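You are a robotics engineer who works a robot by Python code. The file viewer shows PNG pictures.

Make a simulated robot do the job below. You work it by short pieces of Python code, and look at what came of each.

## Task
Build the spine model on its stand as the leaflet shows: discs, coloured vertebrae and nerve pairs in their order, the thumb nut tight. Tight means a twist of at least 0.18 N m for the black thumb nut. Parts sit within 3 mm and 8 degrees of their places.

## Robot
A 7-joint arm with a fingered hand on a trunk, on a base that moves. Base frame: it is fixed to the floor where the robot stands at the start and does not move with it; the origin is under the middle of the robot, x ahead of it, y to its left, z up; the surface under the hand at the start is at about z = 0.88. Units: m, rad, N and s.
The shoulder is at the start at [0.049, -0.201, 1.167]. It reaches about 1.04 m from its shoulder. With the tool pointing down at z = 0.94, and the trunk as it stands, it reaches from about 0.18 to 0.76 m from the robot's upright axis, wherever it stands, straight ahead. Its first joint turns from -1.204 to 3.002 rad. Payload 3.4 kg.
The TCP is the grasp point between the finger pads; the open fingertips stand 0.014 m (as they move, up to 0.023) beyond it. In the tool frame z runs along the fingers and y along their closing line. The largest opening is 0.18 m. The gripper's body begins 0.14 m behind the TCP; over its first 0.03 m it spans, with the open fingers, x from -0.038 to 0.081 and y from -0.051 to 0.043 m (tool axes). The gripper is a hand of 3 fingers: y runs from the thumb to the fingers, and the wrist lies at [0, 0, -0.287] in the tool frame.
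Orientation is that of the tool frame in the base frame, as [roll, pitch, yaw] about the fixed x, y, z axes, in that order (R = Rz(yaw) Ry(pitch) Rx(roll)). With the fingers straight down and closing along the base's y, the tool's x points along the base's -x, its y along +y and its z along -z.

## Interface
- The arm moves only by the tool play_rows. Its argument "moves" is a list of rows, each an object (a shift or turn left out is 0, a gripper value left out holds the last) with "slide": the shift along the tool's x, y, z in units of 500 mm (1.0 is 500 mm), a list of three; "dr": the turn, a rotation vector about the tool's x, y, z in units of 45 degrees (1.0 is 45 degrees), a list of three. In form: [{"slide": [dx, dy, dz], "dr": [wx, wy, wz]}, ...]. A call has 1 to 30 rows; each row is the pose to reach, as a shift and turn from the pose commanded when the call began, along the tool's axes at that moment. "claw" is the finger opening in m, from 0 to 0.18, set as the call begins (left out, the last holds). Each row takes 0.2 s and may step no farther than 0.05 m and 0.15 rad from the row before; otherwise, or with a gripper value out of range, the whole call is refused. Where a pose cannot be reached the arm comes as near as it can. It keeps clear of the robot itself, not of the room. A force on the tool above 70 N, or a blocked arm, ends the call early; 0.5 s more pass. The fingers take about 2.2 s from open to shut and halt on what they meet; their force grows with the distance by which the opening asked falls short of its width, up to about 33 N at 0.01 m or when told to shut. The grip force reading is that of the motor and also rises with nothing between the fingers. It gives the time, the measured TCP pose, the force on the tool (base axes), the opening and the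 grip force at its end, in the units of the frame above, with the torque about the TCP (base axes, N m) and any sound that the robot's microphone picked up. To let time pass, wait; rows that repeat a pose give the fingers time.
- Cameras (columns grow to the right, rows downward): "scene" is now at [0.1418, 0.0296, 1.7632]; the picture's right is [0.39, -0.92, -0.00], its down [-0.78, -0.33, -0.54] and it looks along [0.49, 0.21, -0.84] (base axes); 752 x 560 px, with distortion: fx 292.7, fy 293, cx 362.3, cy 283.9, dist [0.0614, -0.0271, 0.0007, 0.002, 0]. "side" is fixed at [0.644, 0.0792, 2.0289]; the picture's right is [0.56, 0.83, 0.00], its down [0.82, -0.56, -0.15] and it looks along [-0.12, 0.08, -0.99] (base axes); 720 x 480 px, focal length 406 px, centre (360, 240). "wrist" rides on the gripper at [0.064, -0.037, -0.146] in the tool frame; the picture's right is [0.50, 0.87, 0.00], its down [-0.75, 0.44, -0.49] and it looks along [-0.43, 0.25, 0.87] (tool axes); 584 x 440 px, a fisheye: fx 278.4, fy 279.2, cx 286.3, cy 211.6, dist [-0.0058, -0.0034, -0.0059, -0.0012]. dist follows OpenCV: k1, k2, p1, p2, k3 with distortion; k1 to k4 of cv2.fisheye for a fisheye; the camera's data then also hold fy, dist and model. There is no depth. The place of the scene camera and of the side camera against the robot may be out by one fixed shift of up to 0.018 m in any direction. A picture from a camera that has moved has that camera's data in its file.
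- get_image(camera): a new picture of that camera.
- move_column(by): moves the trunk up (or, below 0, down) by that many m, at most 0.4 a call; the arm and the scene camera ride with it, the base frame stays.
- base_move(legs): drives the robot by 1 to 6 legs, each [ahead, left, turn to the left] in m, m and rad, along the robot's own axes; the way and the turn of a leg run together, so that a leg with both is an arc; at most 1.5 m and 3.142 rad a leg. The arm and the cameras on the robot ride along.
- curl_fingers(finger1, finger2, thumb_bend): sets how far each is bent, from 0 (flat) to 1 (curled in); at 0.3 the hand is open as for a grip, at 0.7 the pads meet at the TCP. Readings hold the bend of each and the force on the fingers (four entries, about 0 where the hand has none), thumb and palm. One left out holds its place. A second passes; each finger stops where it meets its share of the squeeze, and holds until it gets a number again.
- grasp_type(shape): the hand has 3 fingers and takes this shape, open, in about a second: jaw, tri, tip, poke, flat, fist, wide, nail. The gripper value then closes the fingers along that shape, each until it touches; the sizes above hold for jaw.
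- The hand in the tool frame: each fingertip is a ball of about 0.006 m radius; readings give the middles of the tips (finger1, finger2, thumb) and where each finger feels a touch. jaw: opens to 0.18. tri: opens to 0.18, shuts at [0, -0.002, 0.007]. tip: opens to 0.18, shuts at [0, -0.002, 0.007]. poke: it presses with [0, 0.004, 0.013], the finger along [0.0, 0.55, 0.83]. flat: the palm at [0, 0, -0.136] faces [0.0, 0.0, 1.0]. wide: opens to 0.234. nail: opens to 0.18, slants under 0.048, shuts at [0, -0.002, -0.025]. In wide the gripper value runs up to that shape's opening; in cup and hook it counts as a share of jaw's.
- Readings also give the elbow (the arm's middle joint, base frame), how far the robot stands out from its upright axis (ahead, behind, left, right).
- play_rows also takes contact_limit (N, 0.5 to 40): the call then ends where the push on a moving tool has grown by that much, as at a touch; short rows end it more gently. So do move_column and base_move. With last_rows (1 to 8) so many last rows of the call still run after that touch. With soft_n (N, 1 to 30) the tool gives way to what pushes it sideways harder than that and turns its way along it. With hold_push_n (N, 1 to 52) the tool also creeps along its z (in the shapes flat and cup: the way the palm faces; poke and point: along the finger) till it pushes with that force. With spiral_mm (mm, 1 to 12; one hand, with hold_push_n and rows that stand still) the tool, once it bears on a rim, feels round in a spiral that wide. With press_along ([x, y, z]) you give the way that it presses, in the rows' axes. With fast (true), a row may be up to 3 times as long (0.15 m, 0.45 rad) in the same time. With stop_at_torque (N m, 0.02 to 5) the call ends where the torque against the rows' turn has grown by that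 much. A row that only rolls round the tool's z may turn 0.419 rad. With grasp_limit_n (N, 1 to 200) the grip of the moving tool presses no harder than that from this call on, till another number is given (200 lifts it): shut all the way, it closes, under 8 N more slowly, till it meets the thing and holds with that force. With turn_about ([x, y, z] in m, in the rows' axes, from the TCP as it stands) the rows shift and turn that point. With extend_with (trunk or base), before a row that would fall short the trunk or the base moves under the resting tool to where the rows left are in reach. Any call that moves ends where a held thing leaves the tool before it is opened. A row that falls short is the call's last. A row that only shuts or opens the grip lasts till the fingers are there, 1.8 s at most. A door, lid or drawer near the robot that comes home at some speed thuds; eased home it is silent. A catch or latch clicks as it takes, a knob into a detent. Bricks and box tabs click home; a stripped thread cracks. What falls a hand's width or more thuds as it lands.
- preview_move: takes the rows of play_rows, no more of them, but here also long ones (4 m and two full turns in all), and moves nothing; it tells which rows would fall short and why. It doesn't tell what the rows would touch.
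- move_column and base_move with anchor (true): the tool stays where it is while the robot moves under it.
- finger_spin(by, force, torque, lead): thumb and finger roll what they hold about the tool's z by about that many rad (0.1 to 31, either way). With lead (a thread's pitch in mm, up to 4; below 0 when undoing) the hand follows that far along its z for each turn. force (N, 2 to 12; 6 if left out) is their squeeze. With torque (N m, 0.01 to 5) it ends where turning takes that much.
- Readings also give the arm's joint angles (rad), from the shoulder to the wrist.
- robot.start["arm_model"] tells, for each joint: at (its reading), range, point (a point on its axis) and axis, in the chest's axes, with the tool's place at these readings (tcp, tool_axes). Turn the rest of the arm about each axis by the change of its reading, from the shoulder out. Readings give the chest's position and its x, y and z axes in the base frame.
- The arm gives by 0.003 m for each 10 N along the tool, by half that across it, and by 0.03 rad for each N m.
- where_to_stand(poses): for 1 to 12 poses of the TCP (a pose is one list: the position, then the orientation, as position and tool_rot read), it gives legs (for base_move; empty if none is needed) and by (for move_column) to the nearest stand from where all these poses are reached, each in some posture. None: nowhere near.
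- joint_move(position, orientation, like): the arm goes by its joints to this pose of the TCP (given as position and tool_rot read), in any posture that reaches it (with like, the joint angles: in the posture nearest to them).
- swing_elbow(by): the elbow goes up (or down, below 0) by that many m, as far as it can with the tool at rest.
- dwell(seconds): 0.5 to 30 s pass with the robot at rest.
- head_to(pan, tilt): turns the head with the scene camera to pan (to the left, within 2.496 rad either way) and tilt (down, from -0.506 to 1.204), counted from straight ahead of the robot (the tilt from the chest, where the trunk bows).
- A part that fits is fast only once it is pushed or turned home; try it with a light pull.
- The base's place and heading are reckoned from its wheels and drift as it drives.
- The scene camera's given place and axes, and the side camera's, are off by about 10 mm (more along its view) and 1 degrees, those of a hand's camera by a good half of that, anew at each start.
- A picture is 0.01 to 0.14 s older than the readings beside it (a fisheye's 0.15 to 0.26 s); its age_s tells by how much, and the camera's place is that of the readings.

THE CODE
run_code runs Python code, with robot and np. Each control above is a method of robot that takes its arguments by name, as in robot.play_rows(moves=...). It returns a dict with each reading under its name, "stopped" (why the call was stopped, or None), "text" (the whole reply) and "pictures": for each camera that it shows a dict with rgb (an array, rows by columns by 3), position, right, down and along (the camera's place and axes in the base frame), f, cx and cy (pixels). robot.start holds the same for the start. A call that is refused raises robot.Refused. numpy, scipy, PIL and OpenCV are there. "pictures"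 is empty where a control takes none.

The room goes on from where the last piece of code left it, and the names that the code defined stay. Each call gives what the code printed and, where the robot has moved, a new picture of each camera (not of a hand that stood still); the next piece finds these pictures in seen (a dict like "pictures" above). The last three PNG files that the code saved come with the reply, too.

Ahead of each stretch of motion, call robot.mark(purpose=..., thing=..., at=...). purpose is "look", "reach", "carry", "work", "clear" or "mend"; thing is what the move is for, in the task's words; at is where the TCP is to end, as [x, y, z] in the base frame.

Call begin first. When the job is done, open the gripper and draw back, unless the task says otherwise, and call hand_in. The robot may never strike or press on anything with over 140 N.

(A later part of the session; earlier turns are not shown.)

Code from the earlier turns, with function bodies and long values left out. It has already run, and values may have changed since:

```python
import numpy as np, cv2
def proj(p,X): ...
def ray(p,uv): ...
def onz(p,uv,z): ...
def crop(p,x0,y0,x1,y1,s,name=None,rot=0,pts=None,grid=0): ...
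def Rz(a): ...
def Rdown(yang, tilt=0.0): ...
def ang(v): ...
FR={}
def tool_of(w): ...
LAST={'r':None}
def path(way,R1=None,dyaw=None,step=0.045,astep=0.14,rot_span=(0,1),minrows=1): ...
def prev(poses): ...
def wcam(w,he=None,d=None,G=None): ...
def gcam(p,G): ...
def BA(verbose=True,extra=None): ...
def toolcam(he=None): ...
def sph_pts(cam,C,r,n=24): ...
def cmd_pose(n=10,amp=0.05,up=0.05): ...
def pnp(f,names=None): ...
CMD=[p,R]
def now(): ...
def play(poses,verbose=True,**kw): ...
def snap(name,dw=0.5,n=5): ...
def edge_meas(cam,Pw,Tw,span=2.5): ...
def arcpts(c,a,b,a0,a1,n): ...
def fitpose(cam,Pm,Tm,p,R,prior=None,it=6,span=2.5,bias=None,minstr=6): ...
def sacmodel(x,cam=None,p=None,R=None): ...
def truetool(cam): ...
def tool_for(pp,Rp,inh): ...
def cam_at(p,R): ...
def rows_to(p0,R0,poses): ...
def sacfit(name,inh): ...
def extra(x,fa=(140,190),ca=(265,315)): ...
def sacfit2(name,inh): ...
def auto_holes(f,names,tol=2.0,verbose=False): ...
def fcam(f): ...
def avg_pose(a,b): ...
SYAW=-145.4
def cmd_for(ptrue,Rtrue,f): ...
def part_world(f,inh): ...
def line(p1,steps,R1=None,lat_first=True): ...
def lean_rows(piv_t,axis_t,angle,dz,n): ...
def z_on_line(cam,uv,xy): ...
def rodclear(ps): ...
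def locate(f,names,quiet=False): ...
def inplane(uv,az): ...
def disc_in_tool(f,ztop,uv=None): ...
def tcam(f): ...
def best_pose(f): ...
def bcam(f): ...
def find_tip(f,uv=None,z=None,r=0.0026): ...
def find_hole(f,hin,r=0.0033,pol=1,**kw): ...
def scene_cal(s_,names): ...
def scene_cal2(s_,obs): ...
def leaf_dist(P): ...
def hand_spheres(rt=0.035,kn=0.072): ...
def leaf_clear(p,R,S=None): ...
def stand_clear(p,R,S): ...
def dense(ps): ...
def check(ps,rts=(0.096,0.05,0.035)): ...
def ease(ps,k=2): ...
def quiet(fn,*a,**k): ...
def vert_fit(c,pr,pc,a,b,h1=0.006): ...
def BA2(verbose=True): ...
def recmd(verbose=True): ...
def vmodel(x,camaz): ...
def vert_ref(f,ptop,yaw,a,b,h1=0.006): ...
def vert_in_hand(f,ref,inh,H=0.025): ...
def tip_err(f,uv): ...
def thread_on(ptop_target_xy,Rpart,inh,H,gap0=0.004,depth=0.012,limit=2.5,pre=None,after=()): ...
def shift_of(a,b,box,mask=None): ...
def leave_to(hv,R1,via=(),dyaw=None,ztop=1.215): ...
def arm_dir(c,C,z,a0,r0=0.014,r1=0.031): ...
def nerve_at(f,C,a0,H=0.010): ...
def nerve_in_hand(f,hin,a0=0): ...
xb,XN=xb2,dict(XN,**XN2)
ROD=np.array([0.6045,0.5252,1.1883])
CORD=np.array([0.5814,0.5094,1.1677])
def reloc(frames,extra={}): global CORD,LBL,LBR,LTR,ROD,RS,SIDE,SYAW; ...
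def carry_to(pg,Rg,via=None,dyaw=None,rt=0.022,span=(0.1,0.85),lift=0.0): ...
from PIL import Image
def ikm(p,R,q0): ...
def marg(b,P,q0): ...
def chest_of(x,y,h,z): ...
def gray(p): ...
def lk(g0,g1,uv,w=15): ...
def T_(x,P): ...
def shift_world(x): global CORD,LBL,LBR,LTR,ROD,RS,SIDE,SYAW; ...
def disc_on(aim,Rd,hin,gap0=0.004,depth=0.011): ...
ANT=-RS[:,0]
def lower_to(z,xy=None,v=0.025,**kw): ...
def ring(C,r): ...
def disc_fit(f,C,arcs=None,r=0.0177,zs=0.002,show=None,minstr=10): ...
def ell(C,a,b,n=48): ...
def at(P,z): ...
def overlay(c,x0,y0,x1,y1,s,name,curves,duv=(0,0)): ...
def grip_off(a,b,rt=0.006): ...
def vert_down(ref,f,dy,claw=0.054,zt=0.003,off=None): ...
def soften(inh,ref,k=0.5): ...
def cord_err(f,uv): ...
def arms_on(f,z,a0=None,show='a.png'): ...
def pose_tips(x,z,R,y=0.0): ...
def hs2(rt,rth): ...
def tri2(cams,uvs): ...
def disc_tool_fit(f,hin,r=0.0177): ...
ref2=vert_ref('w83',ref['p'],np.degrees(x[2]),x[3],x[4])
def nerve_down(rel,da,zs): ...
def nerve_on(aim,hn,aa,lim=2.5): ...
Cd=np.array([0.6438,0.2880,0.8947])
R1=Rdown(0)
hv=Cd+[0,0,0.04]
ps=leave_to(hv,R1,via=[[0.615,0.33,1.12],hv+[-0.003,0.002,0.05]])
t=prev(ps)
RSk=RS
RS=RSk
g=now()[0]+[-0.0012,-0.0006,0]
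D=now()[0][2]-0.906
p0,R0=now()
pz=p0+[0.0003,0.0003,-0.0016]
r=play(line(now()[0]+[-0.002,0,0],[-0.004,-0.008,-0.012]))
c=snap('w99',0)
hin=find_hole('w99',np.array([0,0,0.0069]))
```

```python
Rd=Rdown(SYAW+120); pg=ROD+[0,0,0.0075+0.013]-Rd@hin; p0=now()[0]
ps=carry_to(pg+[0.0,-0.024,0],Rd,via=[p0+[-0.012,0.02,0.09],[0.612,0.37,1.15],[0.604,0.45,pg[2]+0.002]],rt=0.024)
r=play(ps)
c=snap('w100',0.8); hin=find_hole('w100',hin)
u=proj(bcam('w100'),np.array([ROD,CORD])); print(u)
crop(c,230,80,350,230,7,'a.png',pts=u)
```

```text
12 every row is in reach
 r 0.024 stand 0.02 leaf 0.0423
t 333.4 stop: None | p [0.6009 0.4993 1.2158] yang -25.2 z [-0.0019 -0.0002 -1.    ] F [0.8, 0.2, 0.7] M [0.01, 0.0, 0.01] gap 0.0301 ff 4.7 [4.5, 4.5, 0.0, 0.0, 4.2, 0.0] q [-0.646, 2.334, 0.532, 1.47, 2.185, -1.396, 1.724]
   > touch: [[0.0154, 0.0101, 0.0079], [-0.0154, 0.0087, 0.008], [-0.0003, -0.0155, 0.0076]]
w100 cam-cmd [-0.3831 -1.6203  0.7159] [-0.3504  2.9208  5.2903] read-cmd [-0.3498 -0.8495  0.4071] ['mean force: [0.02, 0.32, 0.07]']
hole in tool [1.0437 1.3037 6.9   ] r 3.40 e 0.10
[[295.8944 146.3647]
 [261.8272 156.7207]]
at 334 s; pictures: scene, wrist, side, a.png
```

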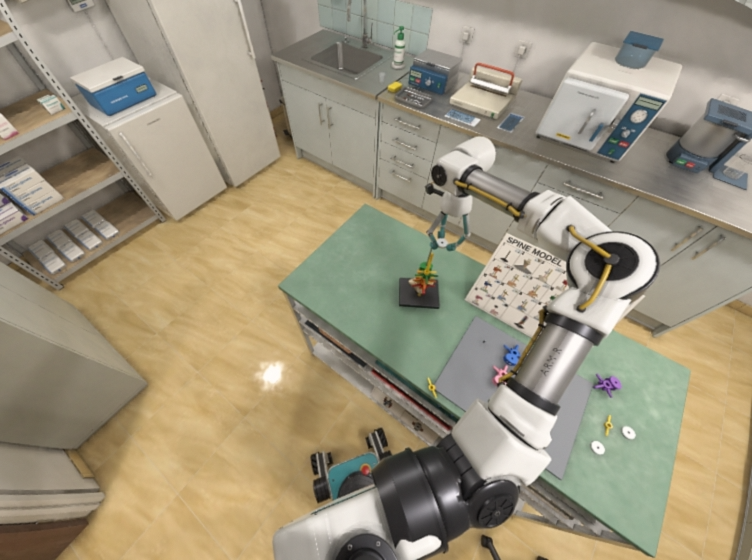

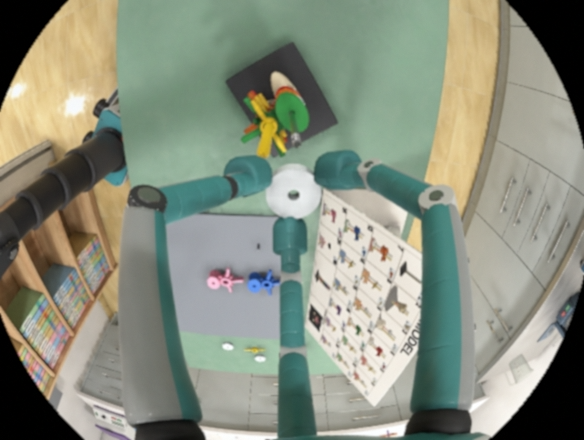

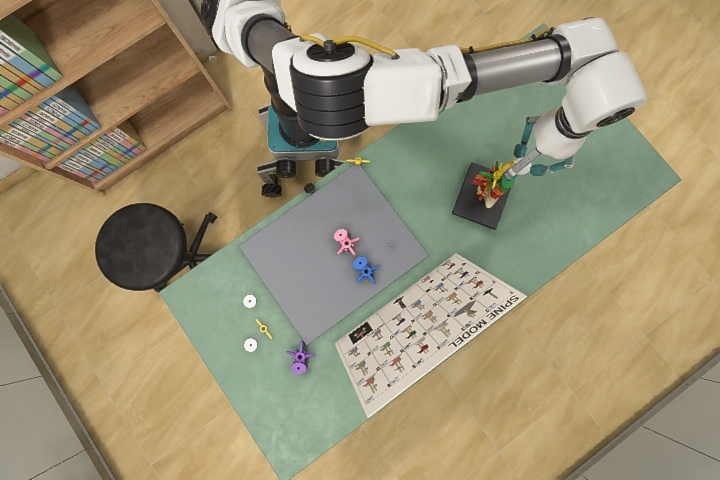

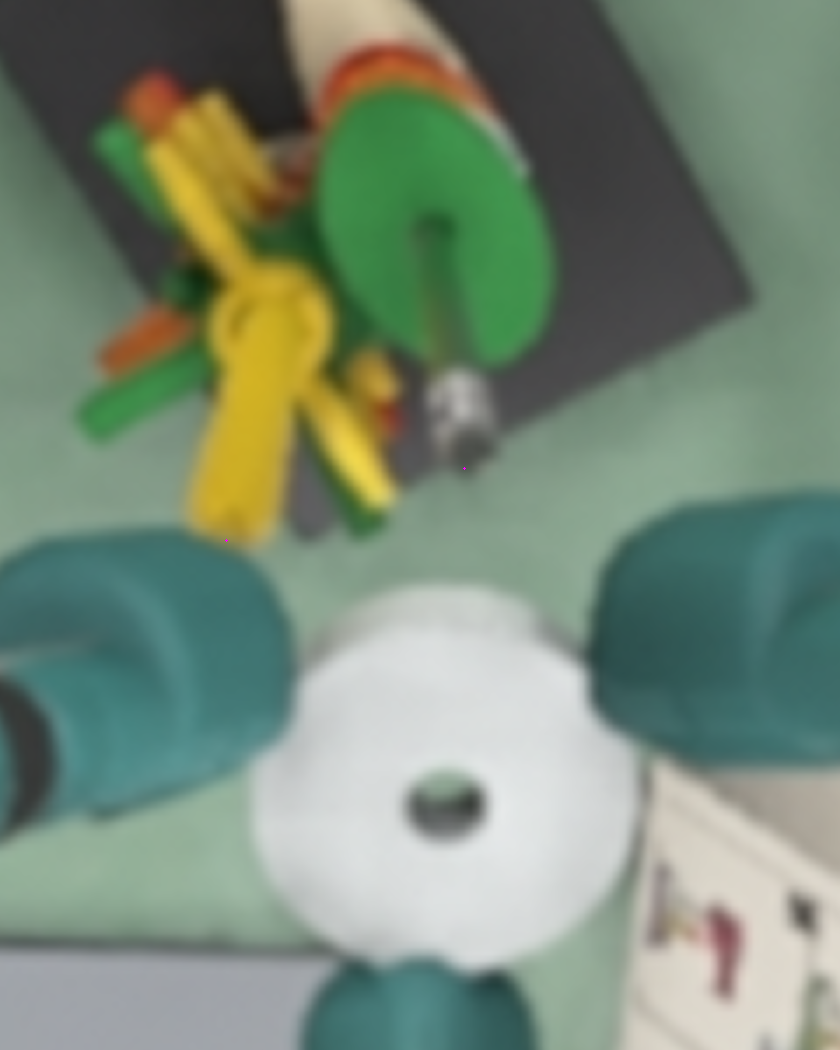

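```python
e=tip_err('w100',np.array([467,445])/7+[230,80]-0.5); EP=np.array([0.0008,0.0026,0])
r=disc_on(ROD+0.4*e+0.5*EP,Rd,hin)
c=snap('w101',0); crop(c,235,140,355,240,8,'a.png'); h2=find_hole('w101',hin)
if not r['stopped'] and np.linalg.norm((h2-hin)[:2])<0.001:
    r=lower_to(1.088,now()[0]+ANT*0.0004)
    r=play(line(now()[0],[0.0014]*9),contact_limit=2.5)
    c=snap('w102',0.5); crop(c,220,130,360,250,7,'b.png')
```

```text
tip seen, in commanded coordinates, minus ROD [0.1672 3.1763 0.    ]
t 337.8 stop: None | p [0.6017 0.527  1.191 ] yang -25.2 z [-0.0019 -0.0002 -1.    ] F [0.4, 0.5, -0.2] M [-0.02, 0.01, 0.0] gap 0.0301 ff 4.8 [4.8, 4.6, 0.0, 0.0, 4.2, 0.0] q [-0.733, 2.379, 0.559, 1.422, 2.194, -1.351, 1.73]
   > touch: [[0.0167, 0.0098, 0.0064], [-0.0157, 0.0091, 0.0082], [-0.0001, -0.0144, 0.0074]]
w101 cam-cmd [ 0.1038 -1.818  -1.0235] [-2.1551 -1.519   6.2134] read-cmd [ 0.0177  0.1093 -0.2929] []
hole in tool [0.9432 1.4605 6.9   ] r 3.63 e 0.54
t 339.6 stop: None | p [0.6015 0.5273 1.0883] yang -25.2 z [-0.0027 -0.002  -1.    ] F [0.0, -0.8, -0.6] M [-0.01, -0.02, 0.03] gap 0.0294 ff 5.1 [4.1, 5.4, 0.1, 0.0, 3.5, 0.0] q [-0.866, 2.353, 0.518, 1.497, 2.124, -1.157, 1.773]
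   > touch: [[0.0161, 0.0099, 0.0078], [-0.0151, 0.0086, 0.0086], [0.0009, -0.0152, 0.0074]]
t 341.7 stop: stopped in row 8: the force on the tool changed by as much as was asked; the commanded pose now lies on the row's line, as far along as the tool got | p [0.6013 0.5261 1.0803] yang -25.2 z [-0.0007 -0.003  -1.    ] F [0.2, 0.1, 0.9] M [-0.01, 0.02, -0.01] gap 0.0301 ff 5.4 [4.6, 6.5, 0.1, 0.0, 3.9, 0.1] q [-0.876, 2.351, 0.515, 1.503, 2.117, -1.141, 1.777]
   > touch: [[0.0164, 0.0095, 0.0065], [-0.0152, 0.0095, 0.0089], [0.0002, -0.0147, 0.0069]]
   > stopped in row 8: the force on the tool changed by as much as was asked; the commanded pose now lies on the row's line, as far along as the tool got
   cmd now [0.602  0.5271 1.0791] moved by [-0.0229  0.0105  3.7388] [-0.2239  0.1713  0.009 ] fit 0.89
w102 cam-cmd [-0.8241 -2.2188  1.204 ] [-2.9979 -0.7409  5.0907] read-cmd [-0.589  -1.0278  1.1612] ['mean force: [0.08, 0.11, 1.44]']
at 342 s; pictures: scene, wrist, side, a.png, b.png
```

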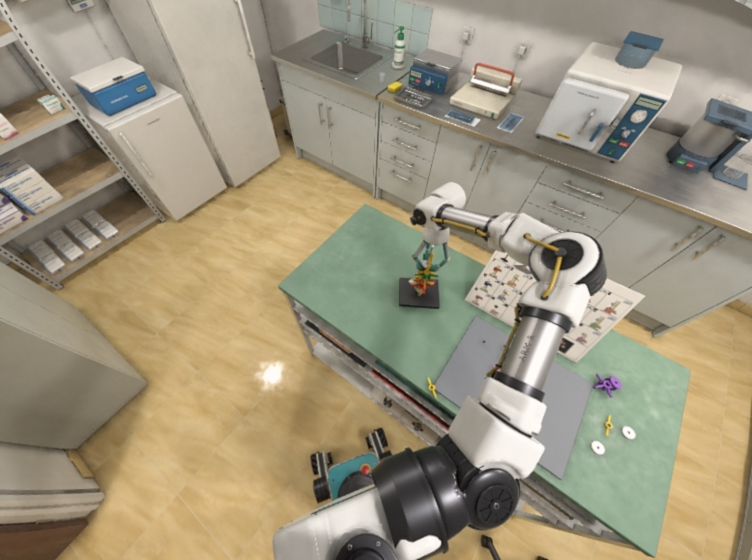

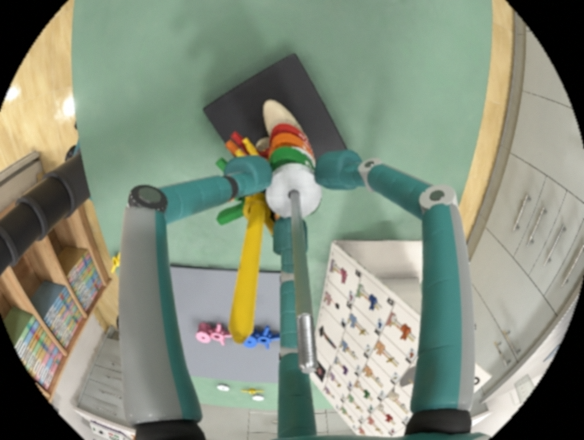

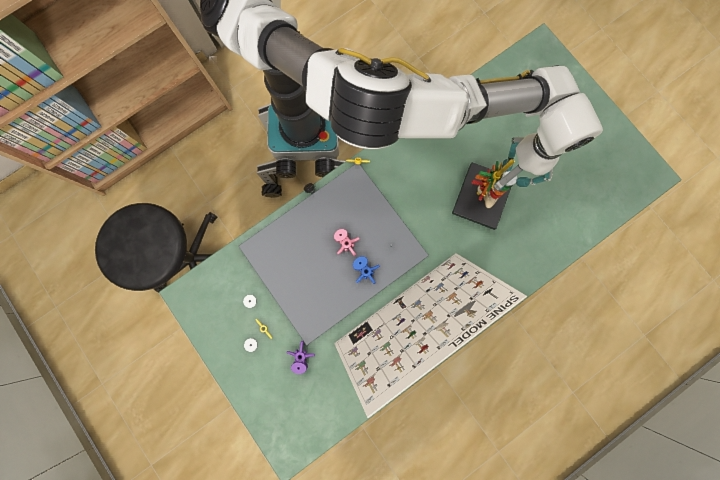

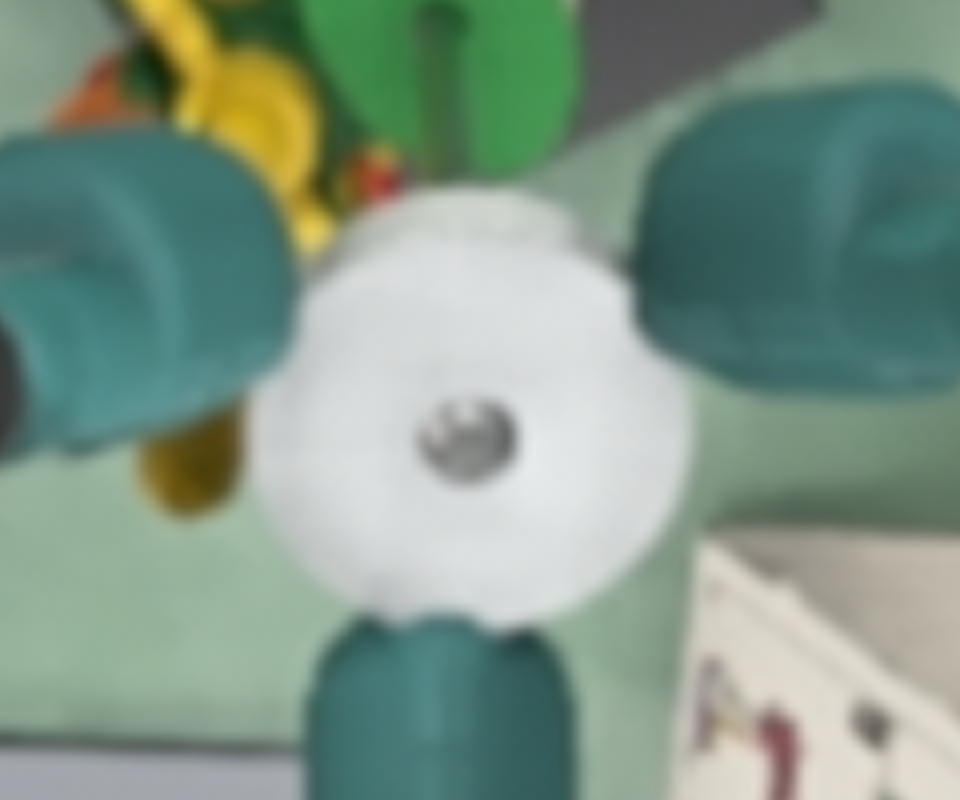

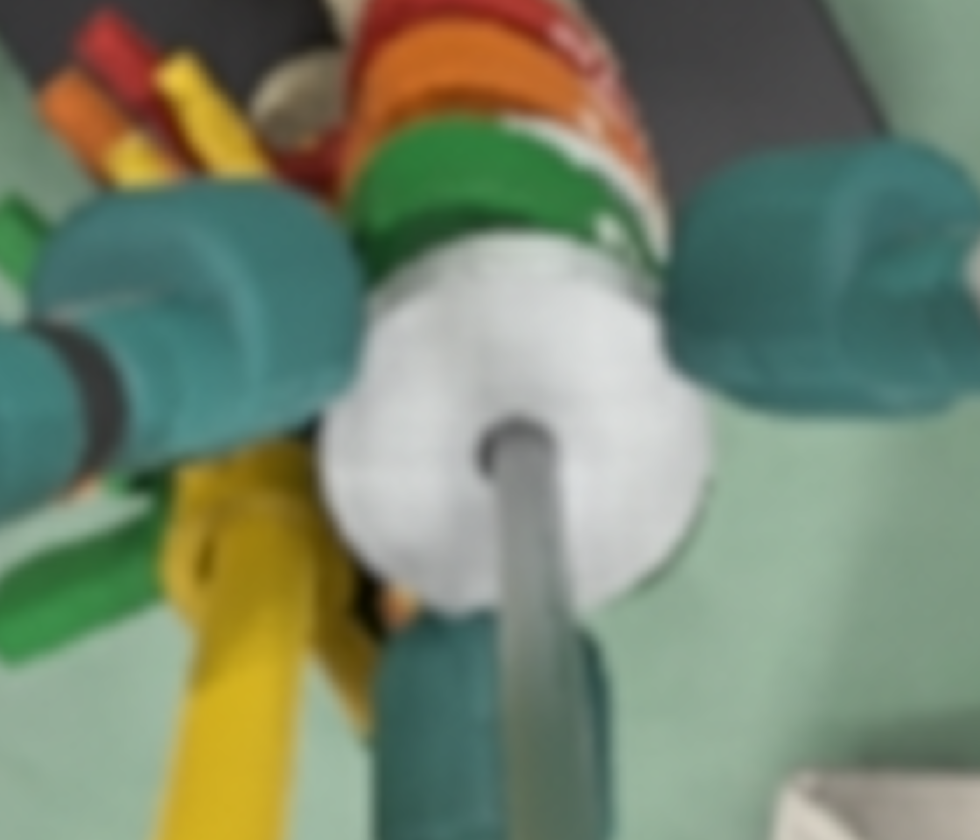

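```python
robot.mark(purpose='clear',thing='disc',at=list(map(float,now()[0])))
p0,R0=now(); r=play([(p0+[0,0,0.0012],R0),(p0+[0,0,0.002],R0)],claw=0.042)
c=snap('w103',0); crop(c,220,130,360,250,7,'b.png'); find_hole('w103',hin)
try: a=arms_on('w103',1.0635)
except Exception as e_: print(e_)
o=XN['bl_r']; post=ang(XN['bl_c']-o); print(o,post)
hv=np.array([o[0]+0.004,o[1]+0.002,0.975]); R1=Rdown(post+120)
ps=leave_to(hv,R1,via=[[0.567,0.2,1.07]]); t=prev(ps); print(len(ps),t.split('\n')[0]); check(ps,(0.027,0.033))
```

```text
t 343.2 stop: None | p [0.6025 0.5257 1.0811] yang -25.2 z [-0.0019 -0.0002 -1.    ] F [0.3, -0.1, -0.6] M [0.0, 0.01, 0.0] gap 0.0389 ff 0.0 [0.0, 0.0, 0.1, 0.0, 0.0, 0.0] q [-0.873, 2.349, 0.517, 1.503, 2.119, -1.143, 1.775]
w103 cam-cmd [-0.5866 -1.6962 -0.1803] [0.587  2.3171 4.9114] read-cmd [ 0.511  -1.4278 -0.0388] []
hole in tool [1.7589 0.7667 6.9   ] r 3.82 e 0.16
too many indices for array: array is 1-dimensional, but 2 were indexed
[0.5581 0.1192 0.9119] 1.654491012801656
28 every row is in reach
 r 0.027 stand 0.014 leaf 0.1339
 r 0.033 stand 0.017 leaf 0.1312
at 343 s; pictures: scene, wrist, side, b.png
```

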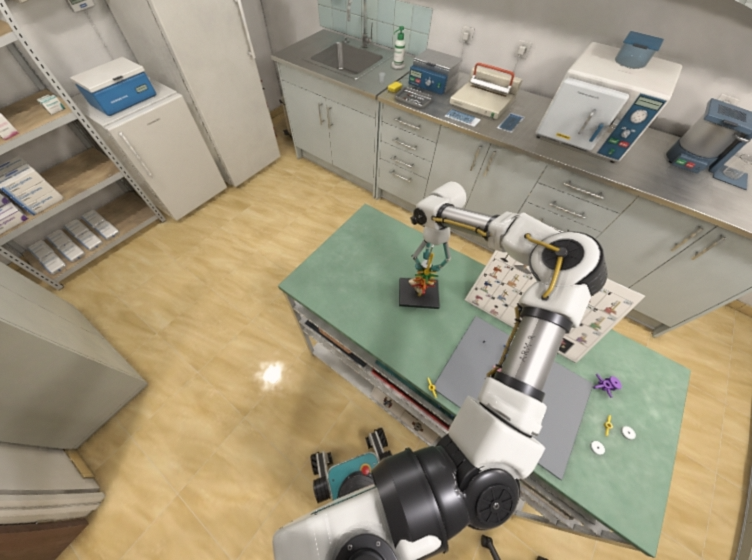

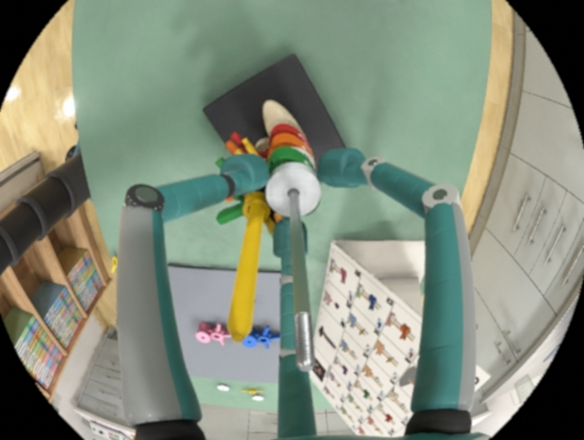

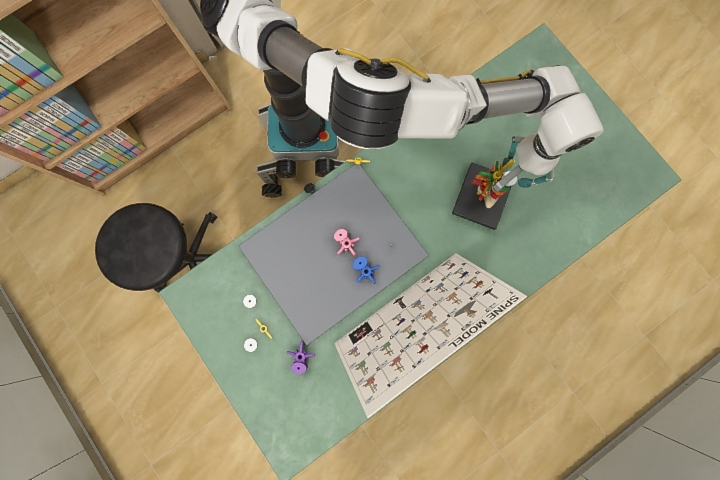

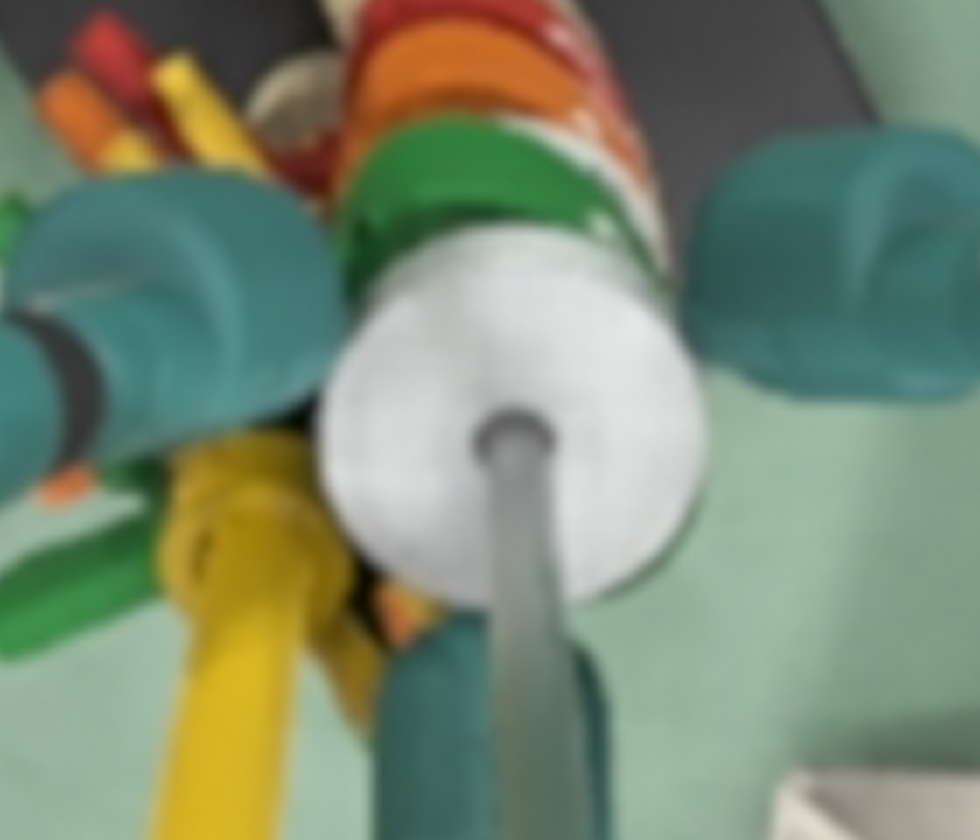

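```python
for f,nm in (('w60','a.png'),('w53','b.png'),('w74','c.png')):
    c=bcam(f); u=proj(c,[0.525,0.119,0.9])[0].astype(int); x0,y0=max(0,u[0]-55),max(0,u[1]-40); print(f,x0,y0,c['position'])
    crop(c,x0,y0,x0+110,y0+80,10,nm,grid=10)
```

```text
w60 381 8 [0.4151 0.0954 1.0894]
w53 76 73 [0.4331 0.1454 1.0581]
w74 269 289 [0.478  0.4171 1.0253]
at 343 s; pictures: a.png, b.png, c.png
```

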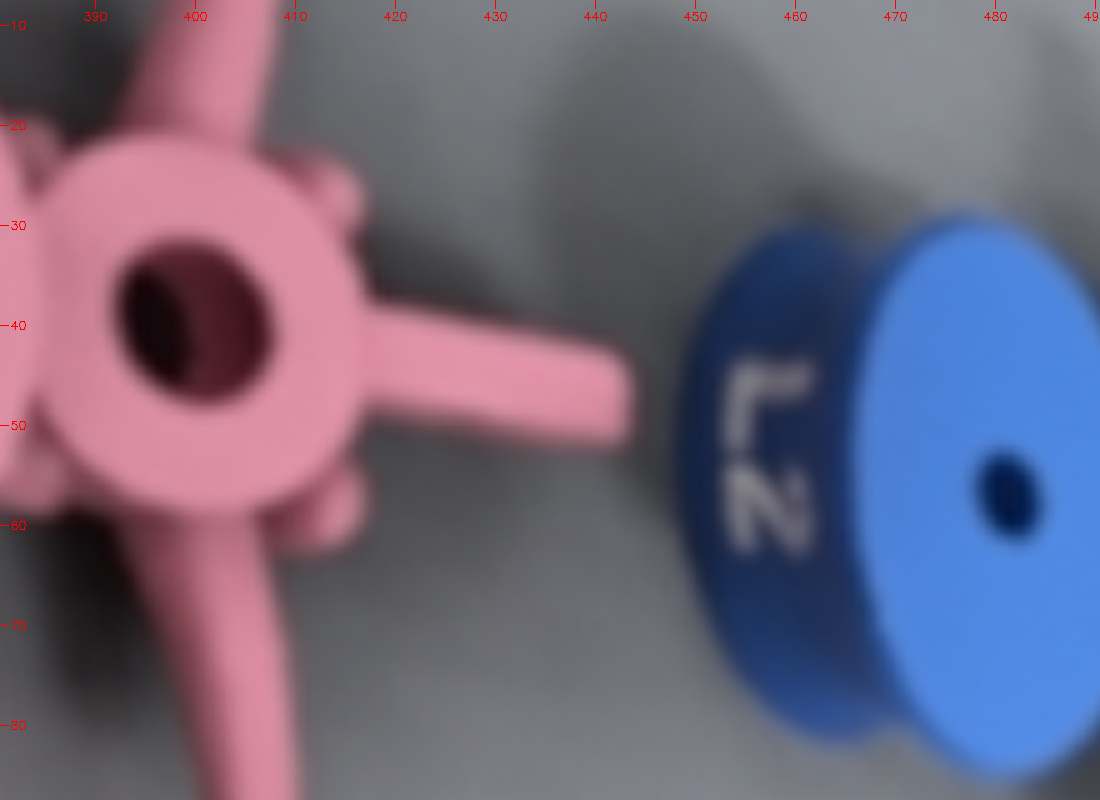

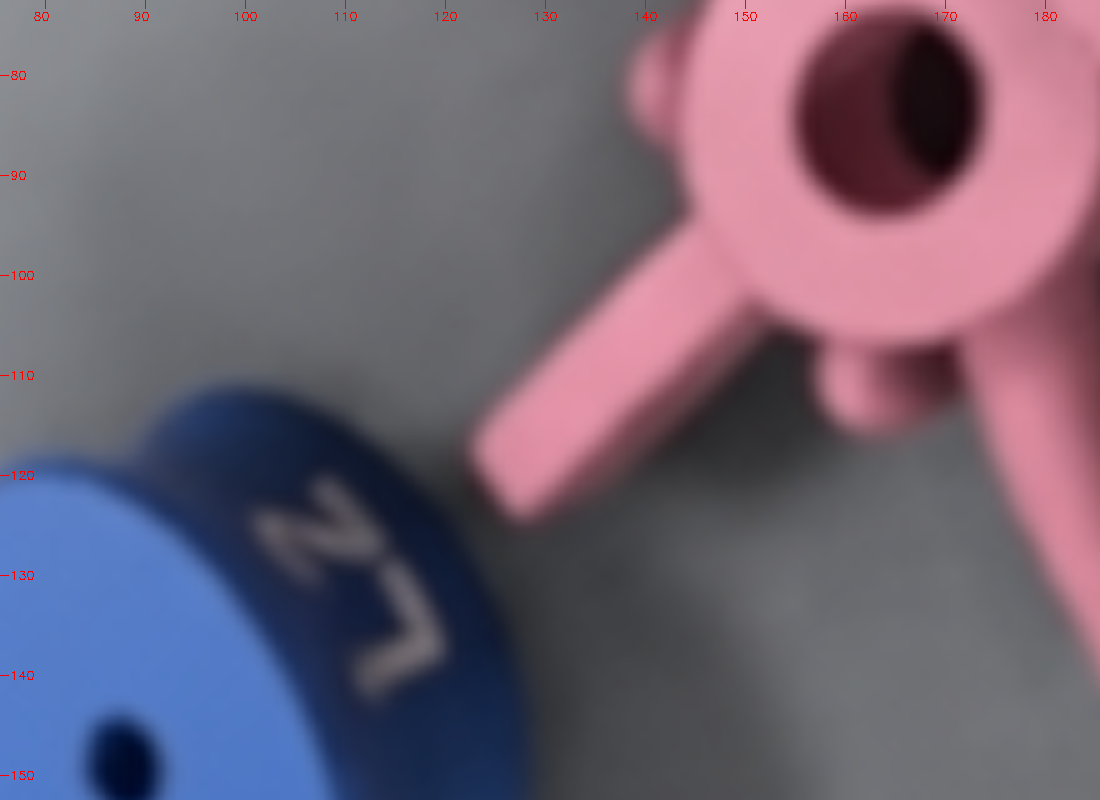

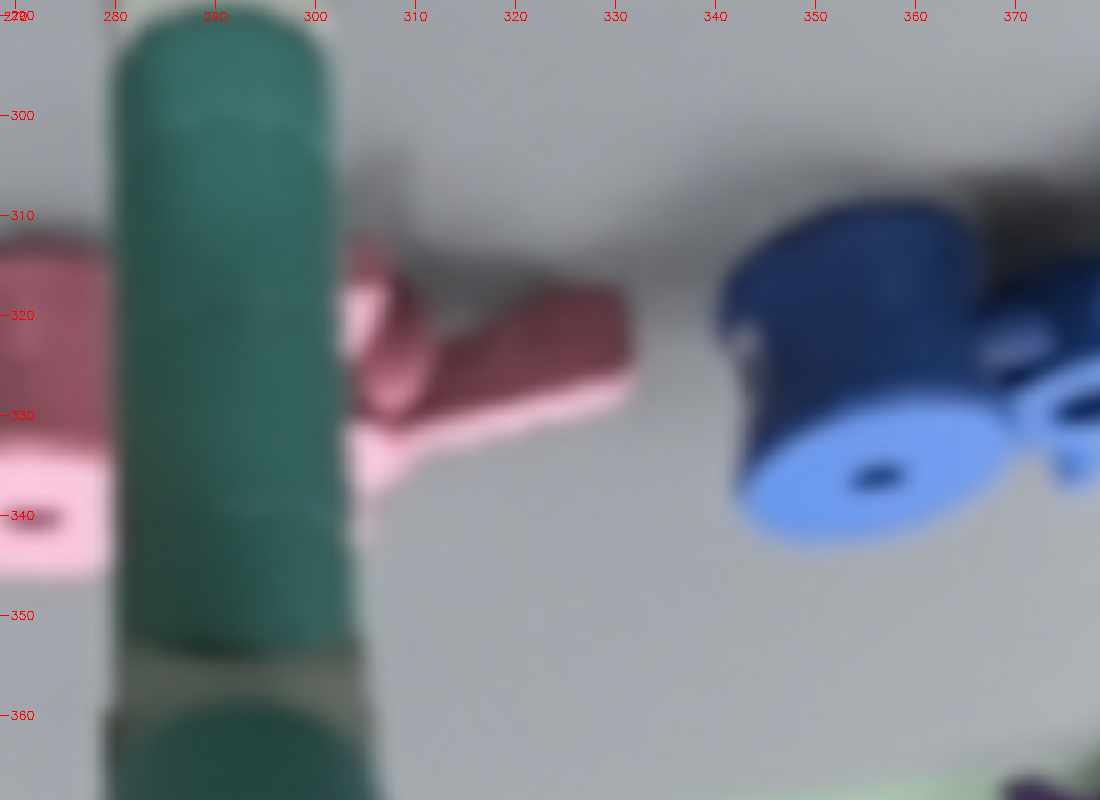

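```python
c60,c53,c74=bcam('w60'),bcam('w53'),bcam('w74')
def ony(c,uv,y):
    d=ray(c,np.array(uv,float))[0]; o=c['position']; return o+d*(y-o[1])/d[1]
ph=onz(c74,[272,340],0.912); bh=onz(c74,[355.8,335.8],0.912); print(ph,bh)
for uv in ([331.3,326.7],[310,332.3],[330,317.5]):
    print(uv,ony(c74,uv,(ph[1]+bh[1])/2+ (0.003 if uv[1]<320 else 0))-[bh[0],0,0.912])
P,res=tri2([c60,c53,c74],[[443,47],[124.7,120.8],[331.3,326.7]]); print(P,res)
P2,res=tri2([c60,c53,c74],[[481,56.7],[87.3,149],[355.8,335.8]]); print(P2,res); print(P-P2)
P3,res=tri2([c60,c53],[[465.3,52],[100.3,132.5]]); print(P3-P2)
```

```text
[0.4652 0.1202 0.912 ] [0.5592 0.1217 0.912 ]
[331.3, 326.7] [-0.0267  0.1209 -0.0141]
[310, 332.3] [-0.0515  0.1209 -0.0083]
[330, 317.5] [-0.0276  0.1239 -0.0246]
[ 830647.2854 1046082.0134  -63895.8524] [ -13.0324   -5.3453  100.26    363.3262  -37.7226 -122.2788]
[712371.8714 590629.2157  37116.5118] [ -18.7927   26.9062   68.6511  342.7311   -2.114  -163.4511]
[ 118275.414   455452.7978 -101012.3642]
[-712371.3354 -590629.0967  -37115.5887]
at 343 s; pictures: none, as the robot has not moved
```

```python
robot.mark(purpose='reach',thing='blue vertebra',at=[float(o[0]),float(o[1]),0.914])
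r=play(ps,claw=0.047)
c=snap('w104',0.7)
ref=vert_ref('w104',np.array([o[0]+0.002,o[1]+0.001,0.912]),post,0.015,0.022); x=ref['x']
overlay(c,220,100,370,220,8,'a.png',[(ref['p']+ref['P']@Rz(x[2]).T,'magenta'),([ref['p']+Rz(x[2])@[-0.0267,0,-0.014]],'yellow')])
```

```text
t 349.9 stop: None | p [0.5618 0.1217 0.9734] yang 121.5 z [-0.0034 -0.0002 -1.    ] F [-0.5, 0.0, 0.4] M [0.0, 0.0, -0.01] gap 0.0465 ff 0.1 [0.0, 0.0, 0.0, 0.0, 0.0, 0.0] q [-0.81, 0.97, 0.948, 2.079, 1.232, -1.794, -1.122]
w104 cam-cmd [ 1.1805  1.3709 -0.5813] [ 1.7176  2.6774 -0.6135] read-cmd [-0.379   0.6308 -1.5   ] ['mean force: [-0.04, 0.1, -0.39]']
ref [0.5609 0.1202 0.912 ] yaw 1.7 a b ro h1 [15.2838 22.4285 13.4777  5.4408] res 0.14 96
at 351 s; pictures: scene, wrist, side, a.png
```

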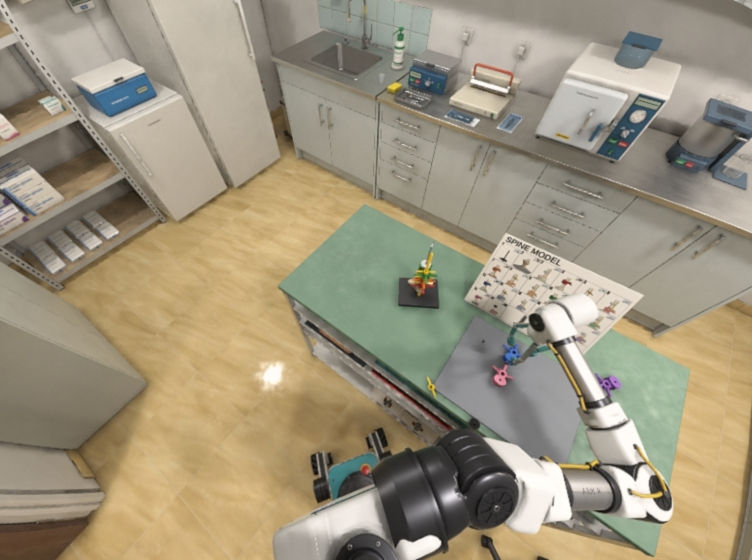

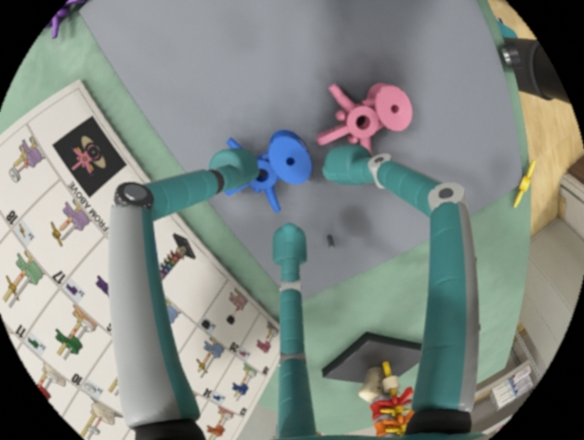

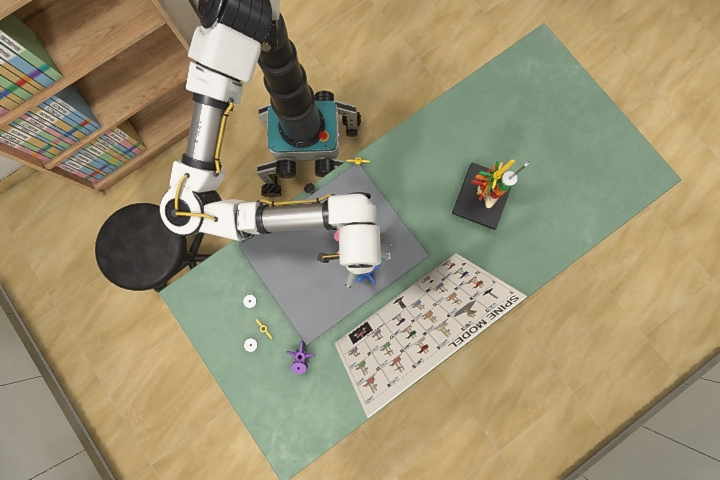

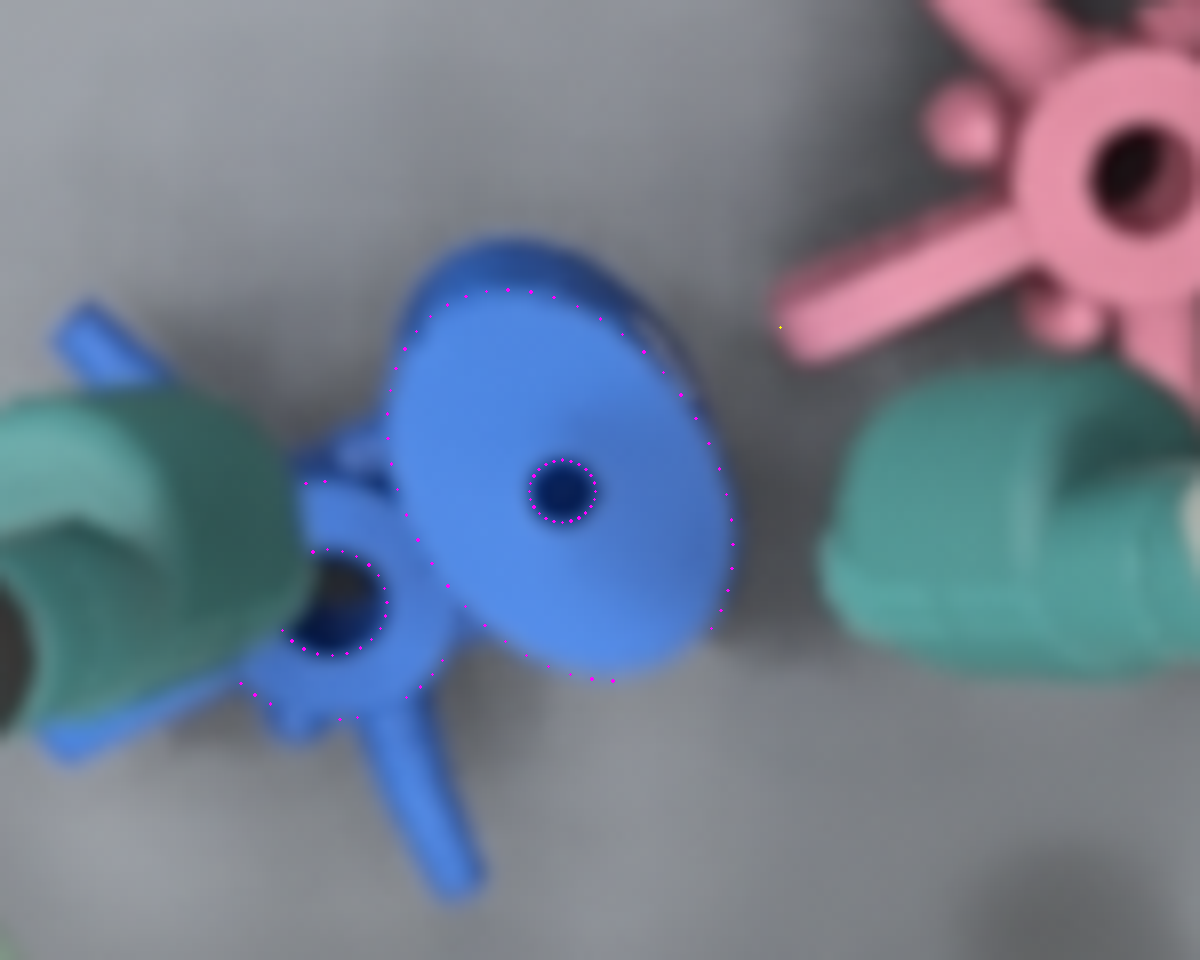

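```python
print(LAST['r']['elbow'])
pt,Rt=tool_of(FR['w104']['pics']['wrist']); p=ref['p']+(best_pose('w104')[0]-pt)*[1,1,0]
o_=grip_off(x[3],x[4])[0]; g=p+Rz(x[2])@[o_,0,0]+[0,0,0.0018]; Rg=Rdown(np.degrees(x[2])+120)
ps=ease(path([g+[0,0,0.03],g+[0,0,0.007]],Rg,step=0.025,rot_span=(0,0.7)),1)
pg,Rs_=tool_for([ROD[0],ROD[1],ROD[2]+0.026+0.013],RS,(np.array([0.0023,0.0014,0.002]),Rg.T@Rz(x[2])))
keepc=now(); CMD[0],CMD[1]=g+[0,0,0.023],Rg
back=ease(path([g+[0.002,0.02,0.1],[0.57,0.26,1.16],[0.585,0.41,pg[2]+0.002],pg+[-0.004,-0.034,0]],Rs_,rot_span=(0.08,0.92),step=0.047))
CMD[0],CMD[1]=keepc
t=prev(ps+[(g,Rg),(g+[0,0,0.023],Rg)]+back); print(len(back),t.split('\n')[0])
assert 'every row' in t
r=play(ps,verbose=False); r=play(line(g,[0.0014]*5),contact_limit=2.5)
c=snap('w105',0.5); print(LAST['r']['elbow'])
ref2=vert_ref('w105',ref['p'],np.degrees(x[2]),x[3],x[4]); print('in tool',ref2['inh'][0]*1e3,'rel',Rz(-ref2['x'][2])@(ref2['p']-tool_of(FR['w105']['pics']['wrist'])[0])*1e3,o_)
overlay(c,200,120,380,290,6,'a.png',[(ref2['p']+ref2['P']@Rz(ref2['x'][2]).T,'magenta')])
```

```text
[0.2867, -0.1191, 1.1957]
Traceback (most recent call last):
  File "code160", line 9, in <module>
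    t=prev(ps+[(g,Rg),(g+[0,0,0.023],Rg)]+back); print(len(back),t.split('\n')[0])
Refused: the rows must be a list of 1 to 30 entries
at 351 s; pictures: none, as the robot has not moved
```

```python
t=prev([ps[-1],(g,Rg),(g+[0,0,0.023],Rg)]+back); print(len(back),t.split('\n')[0])
assert 'every row' in t
r=play(ps,verbose=False); r=play(line(g,[0.0014]*5),contact_limit=2.5)
c=snap('w105',0.5); print(LAST['r']['elbow'])
ref2=vert_ref('w105',ref['p'],np.degrees(x[2]),x[3],x[4]); print('in tool',ref2['inh'][0]*1e3,'rel',Rz(-ref2['x'][2])@(ref2['p']-tool_of(FR['w105']['pics']['wrist'])[0])*1e3,o_)
overlay(c,200,120,380,290,6,'a.png',[(ref2['p']+ref2['P']@Rz(ref2['x'][2]).T,'magenta')])
```

```text
24 every row is in reach
t 353.4 stop: None | p [0.5631 0.1196 0.9148] yang 121.5 z [-0.0034 -0.0002 -1.    ] F [-0.2, 0.1, 0.6] M [0.01, 0.01, 0.0] gap 0.0465 ff 0.1 [0.2, 0.1, 0.0, 0.0, 0.0, 0.0] q [-0.827, 0.955, 0.817, 2.025, 1.161, -1.649, -1.143]
w105 cam-cmd [-0.6343 -0.6141  2.0794] [ 2.9978  3.3544 -3.4208] read-cmd [ 0.1277 -0.0009  0.9   ] ['mean force: [0.14, 0.1, 0.0]']
[0.2773, -0.1181, 1.1953]
ref [0.5596 0.1199 0.912 ] yaw 1.6 a b ro h1 [15.5346 21.8043 13.5095  5.4741] res 0.11 114
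in tool [1.856  2.1535 3.8911] rel [-2.6957  0.952  -3.8794] 0.002685714285714285
at 354 s; pictures: scene, wrist, side, a.png
```

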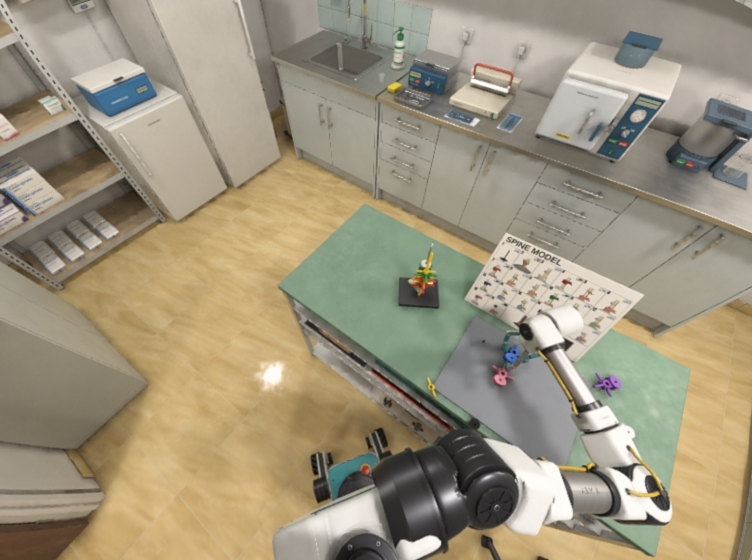

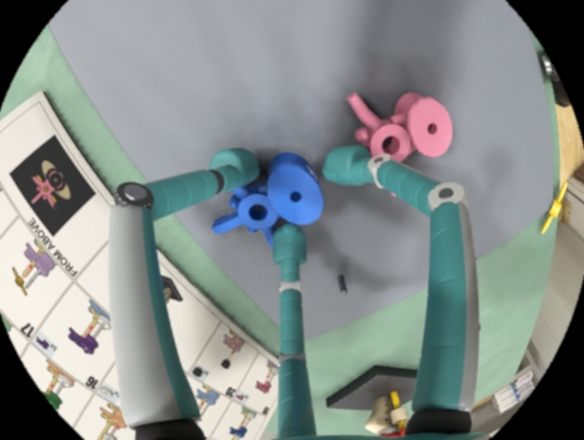

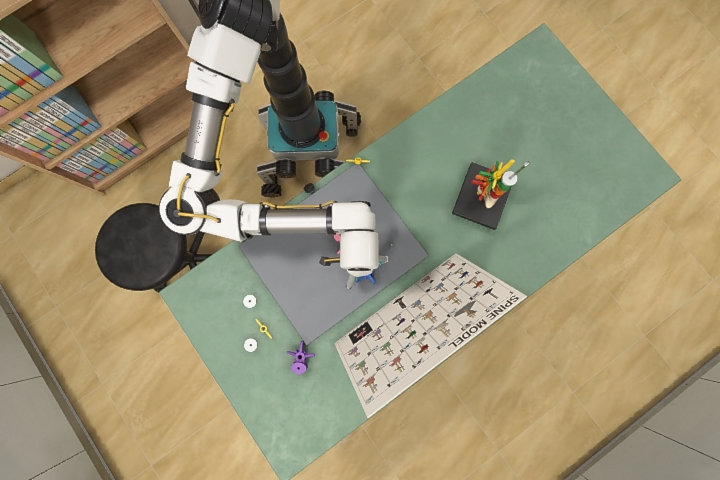

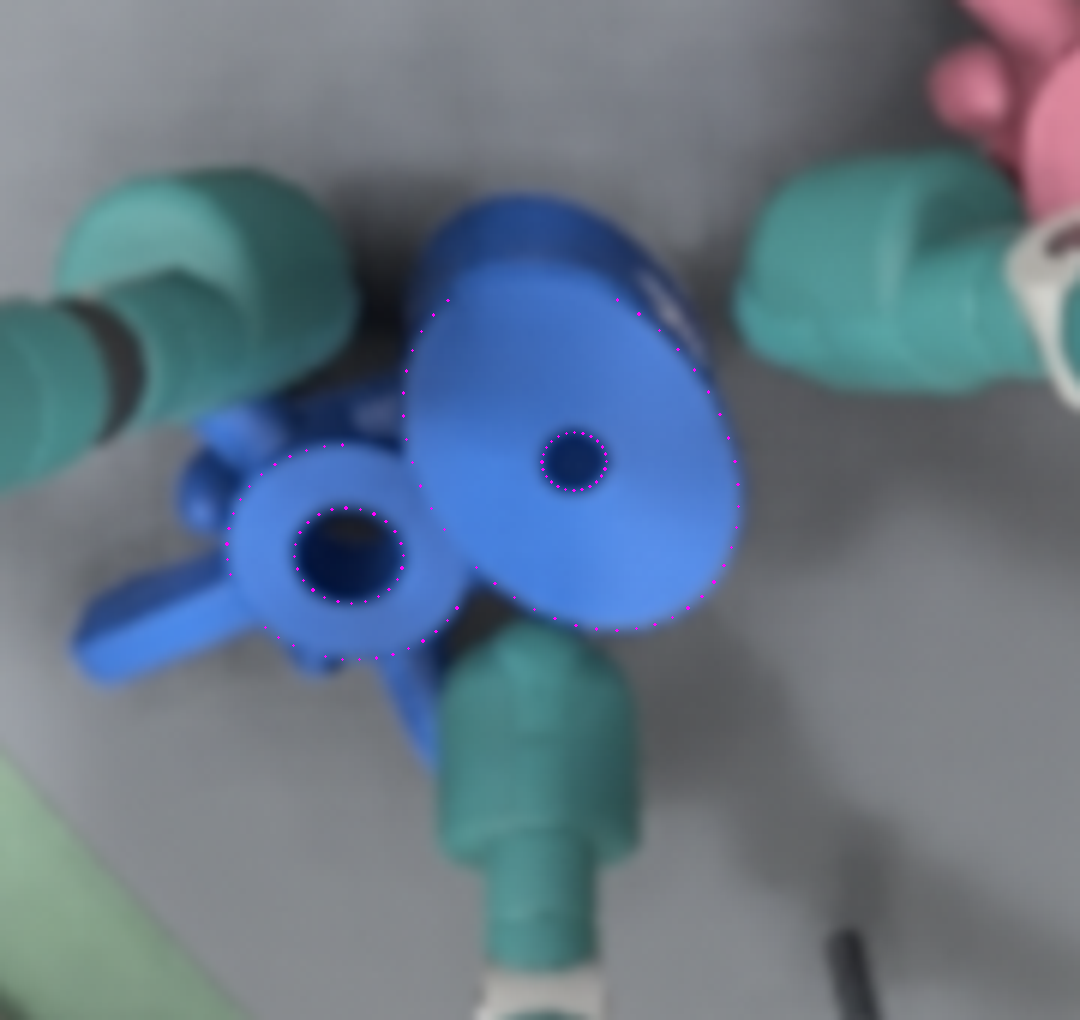

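```python
p0,R0=now(); r=play([(p0+[0,0,-0.0008],R0),(p0+[0,0,-0.0016],R0),(p0+[0,0,-0.0016],R0)],claw=0,grasp_limit_n=6)
if min(np.array(r['finger forces'])[[0,1,4]])<2: r=play([now()]*2)
robot.mark(purpose='carry',thing='blue vertebra',at=[float(ROD[0]),float(ROD[1]),1.1])
assert min(np.array(r['finger forces'])[[0,1,4]])>2
r=play(line(now()[0],[-0.003,-0.005,-0.007,-0.008]))
c=snap('w106',0.0)
ref2['inh']=(ref2['inh'][0]+[0.0007,-0.0004,-0.0016],ref2['inh'][1])
inh,im=vert_in_hand('w106',ref2,ref2['inh']); Image.fromarray(im).save('a.png') if im.dtype==np.uint8 else None
```

```text
t 355.2 stop: None | p [0.5622 0.1185 0.9129] yang 121.5 z [-0.0044  0.0015 -1.    ] F [0.1, 1.4, 0.8] M [0.0, 0.03, 0.02] gap 0.033 ff 4.1 [3.6, 3.9, 0.1, 0.0, 3.4, 0.0] q [-0.827, 0.955, 0.815, 2.023, 1.159, -1.646, -1.143]
   > touch: [[0.016, 0.0109, 0.0071], [-0.0143, 0.0098, 0.0064], [0.001, -0.0178, 0.0068]]
t 356.5 stop: None | p [0.5621 0.1195 0.9356] yang 121.5 z [-0.0034 -0.0002 -1.    ] F [0.2, -0.1, -1.2] M [0.0, -0.01, -0.01] gap 0.033 ff 4.2 [4.4, 4.1, 0.1, 0.1, 3.1, 0.0] q [-0.827, 0.958, 0.867, 2.046, 1.185, -1.698, -1.138]
   > touch: [[0.0161, 0.0104, 0.0066], [-0.0157, 0.011, 0.0079], [0.0018, -0.0169, 0.0072]]
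w106 cam-cmd [ 0.7729 -0.9029  0.2387] [ 2.7748  4.1127 -2.1752] read-cmd [-0.8723 -0.1009  0.4   ] []
in hand [2.5606 2.2691 2.5308] shift [-0.262   0.4453 -0.2375] turn [-1.1753 -0.2958  0.5927] res 0.14 sd [0.1172 0.1045 0.3012 4.2661 5.4474 3.2415]
at 356 s; pictures: scene, wrist, side, a.png
```

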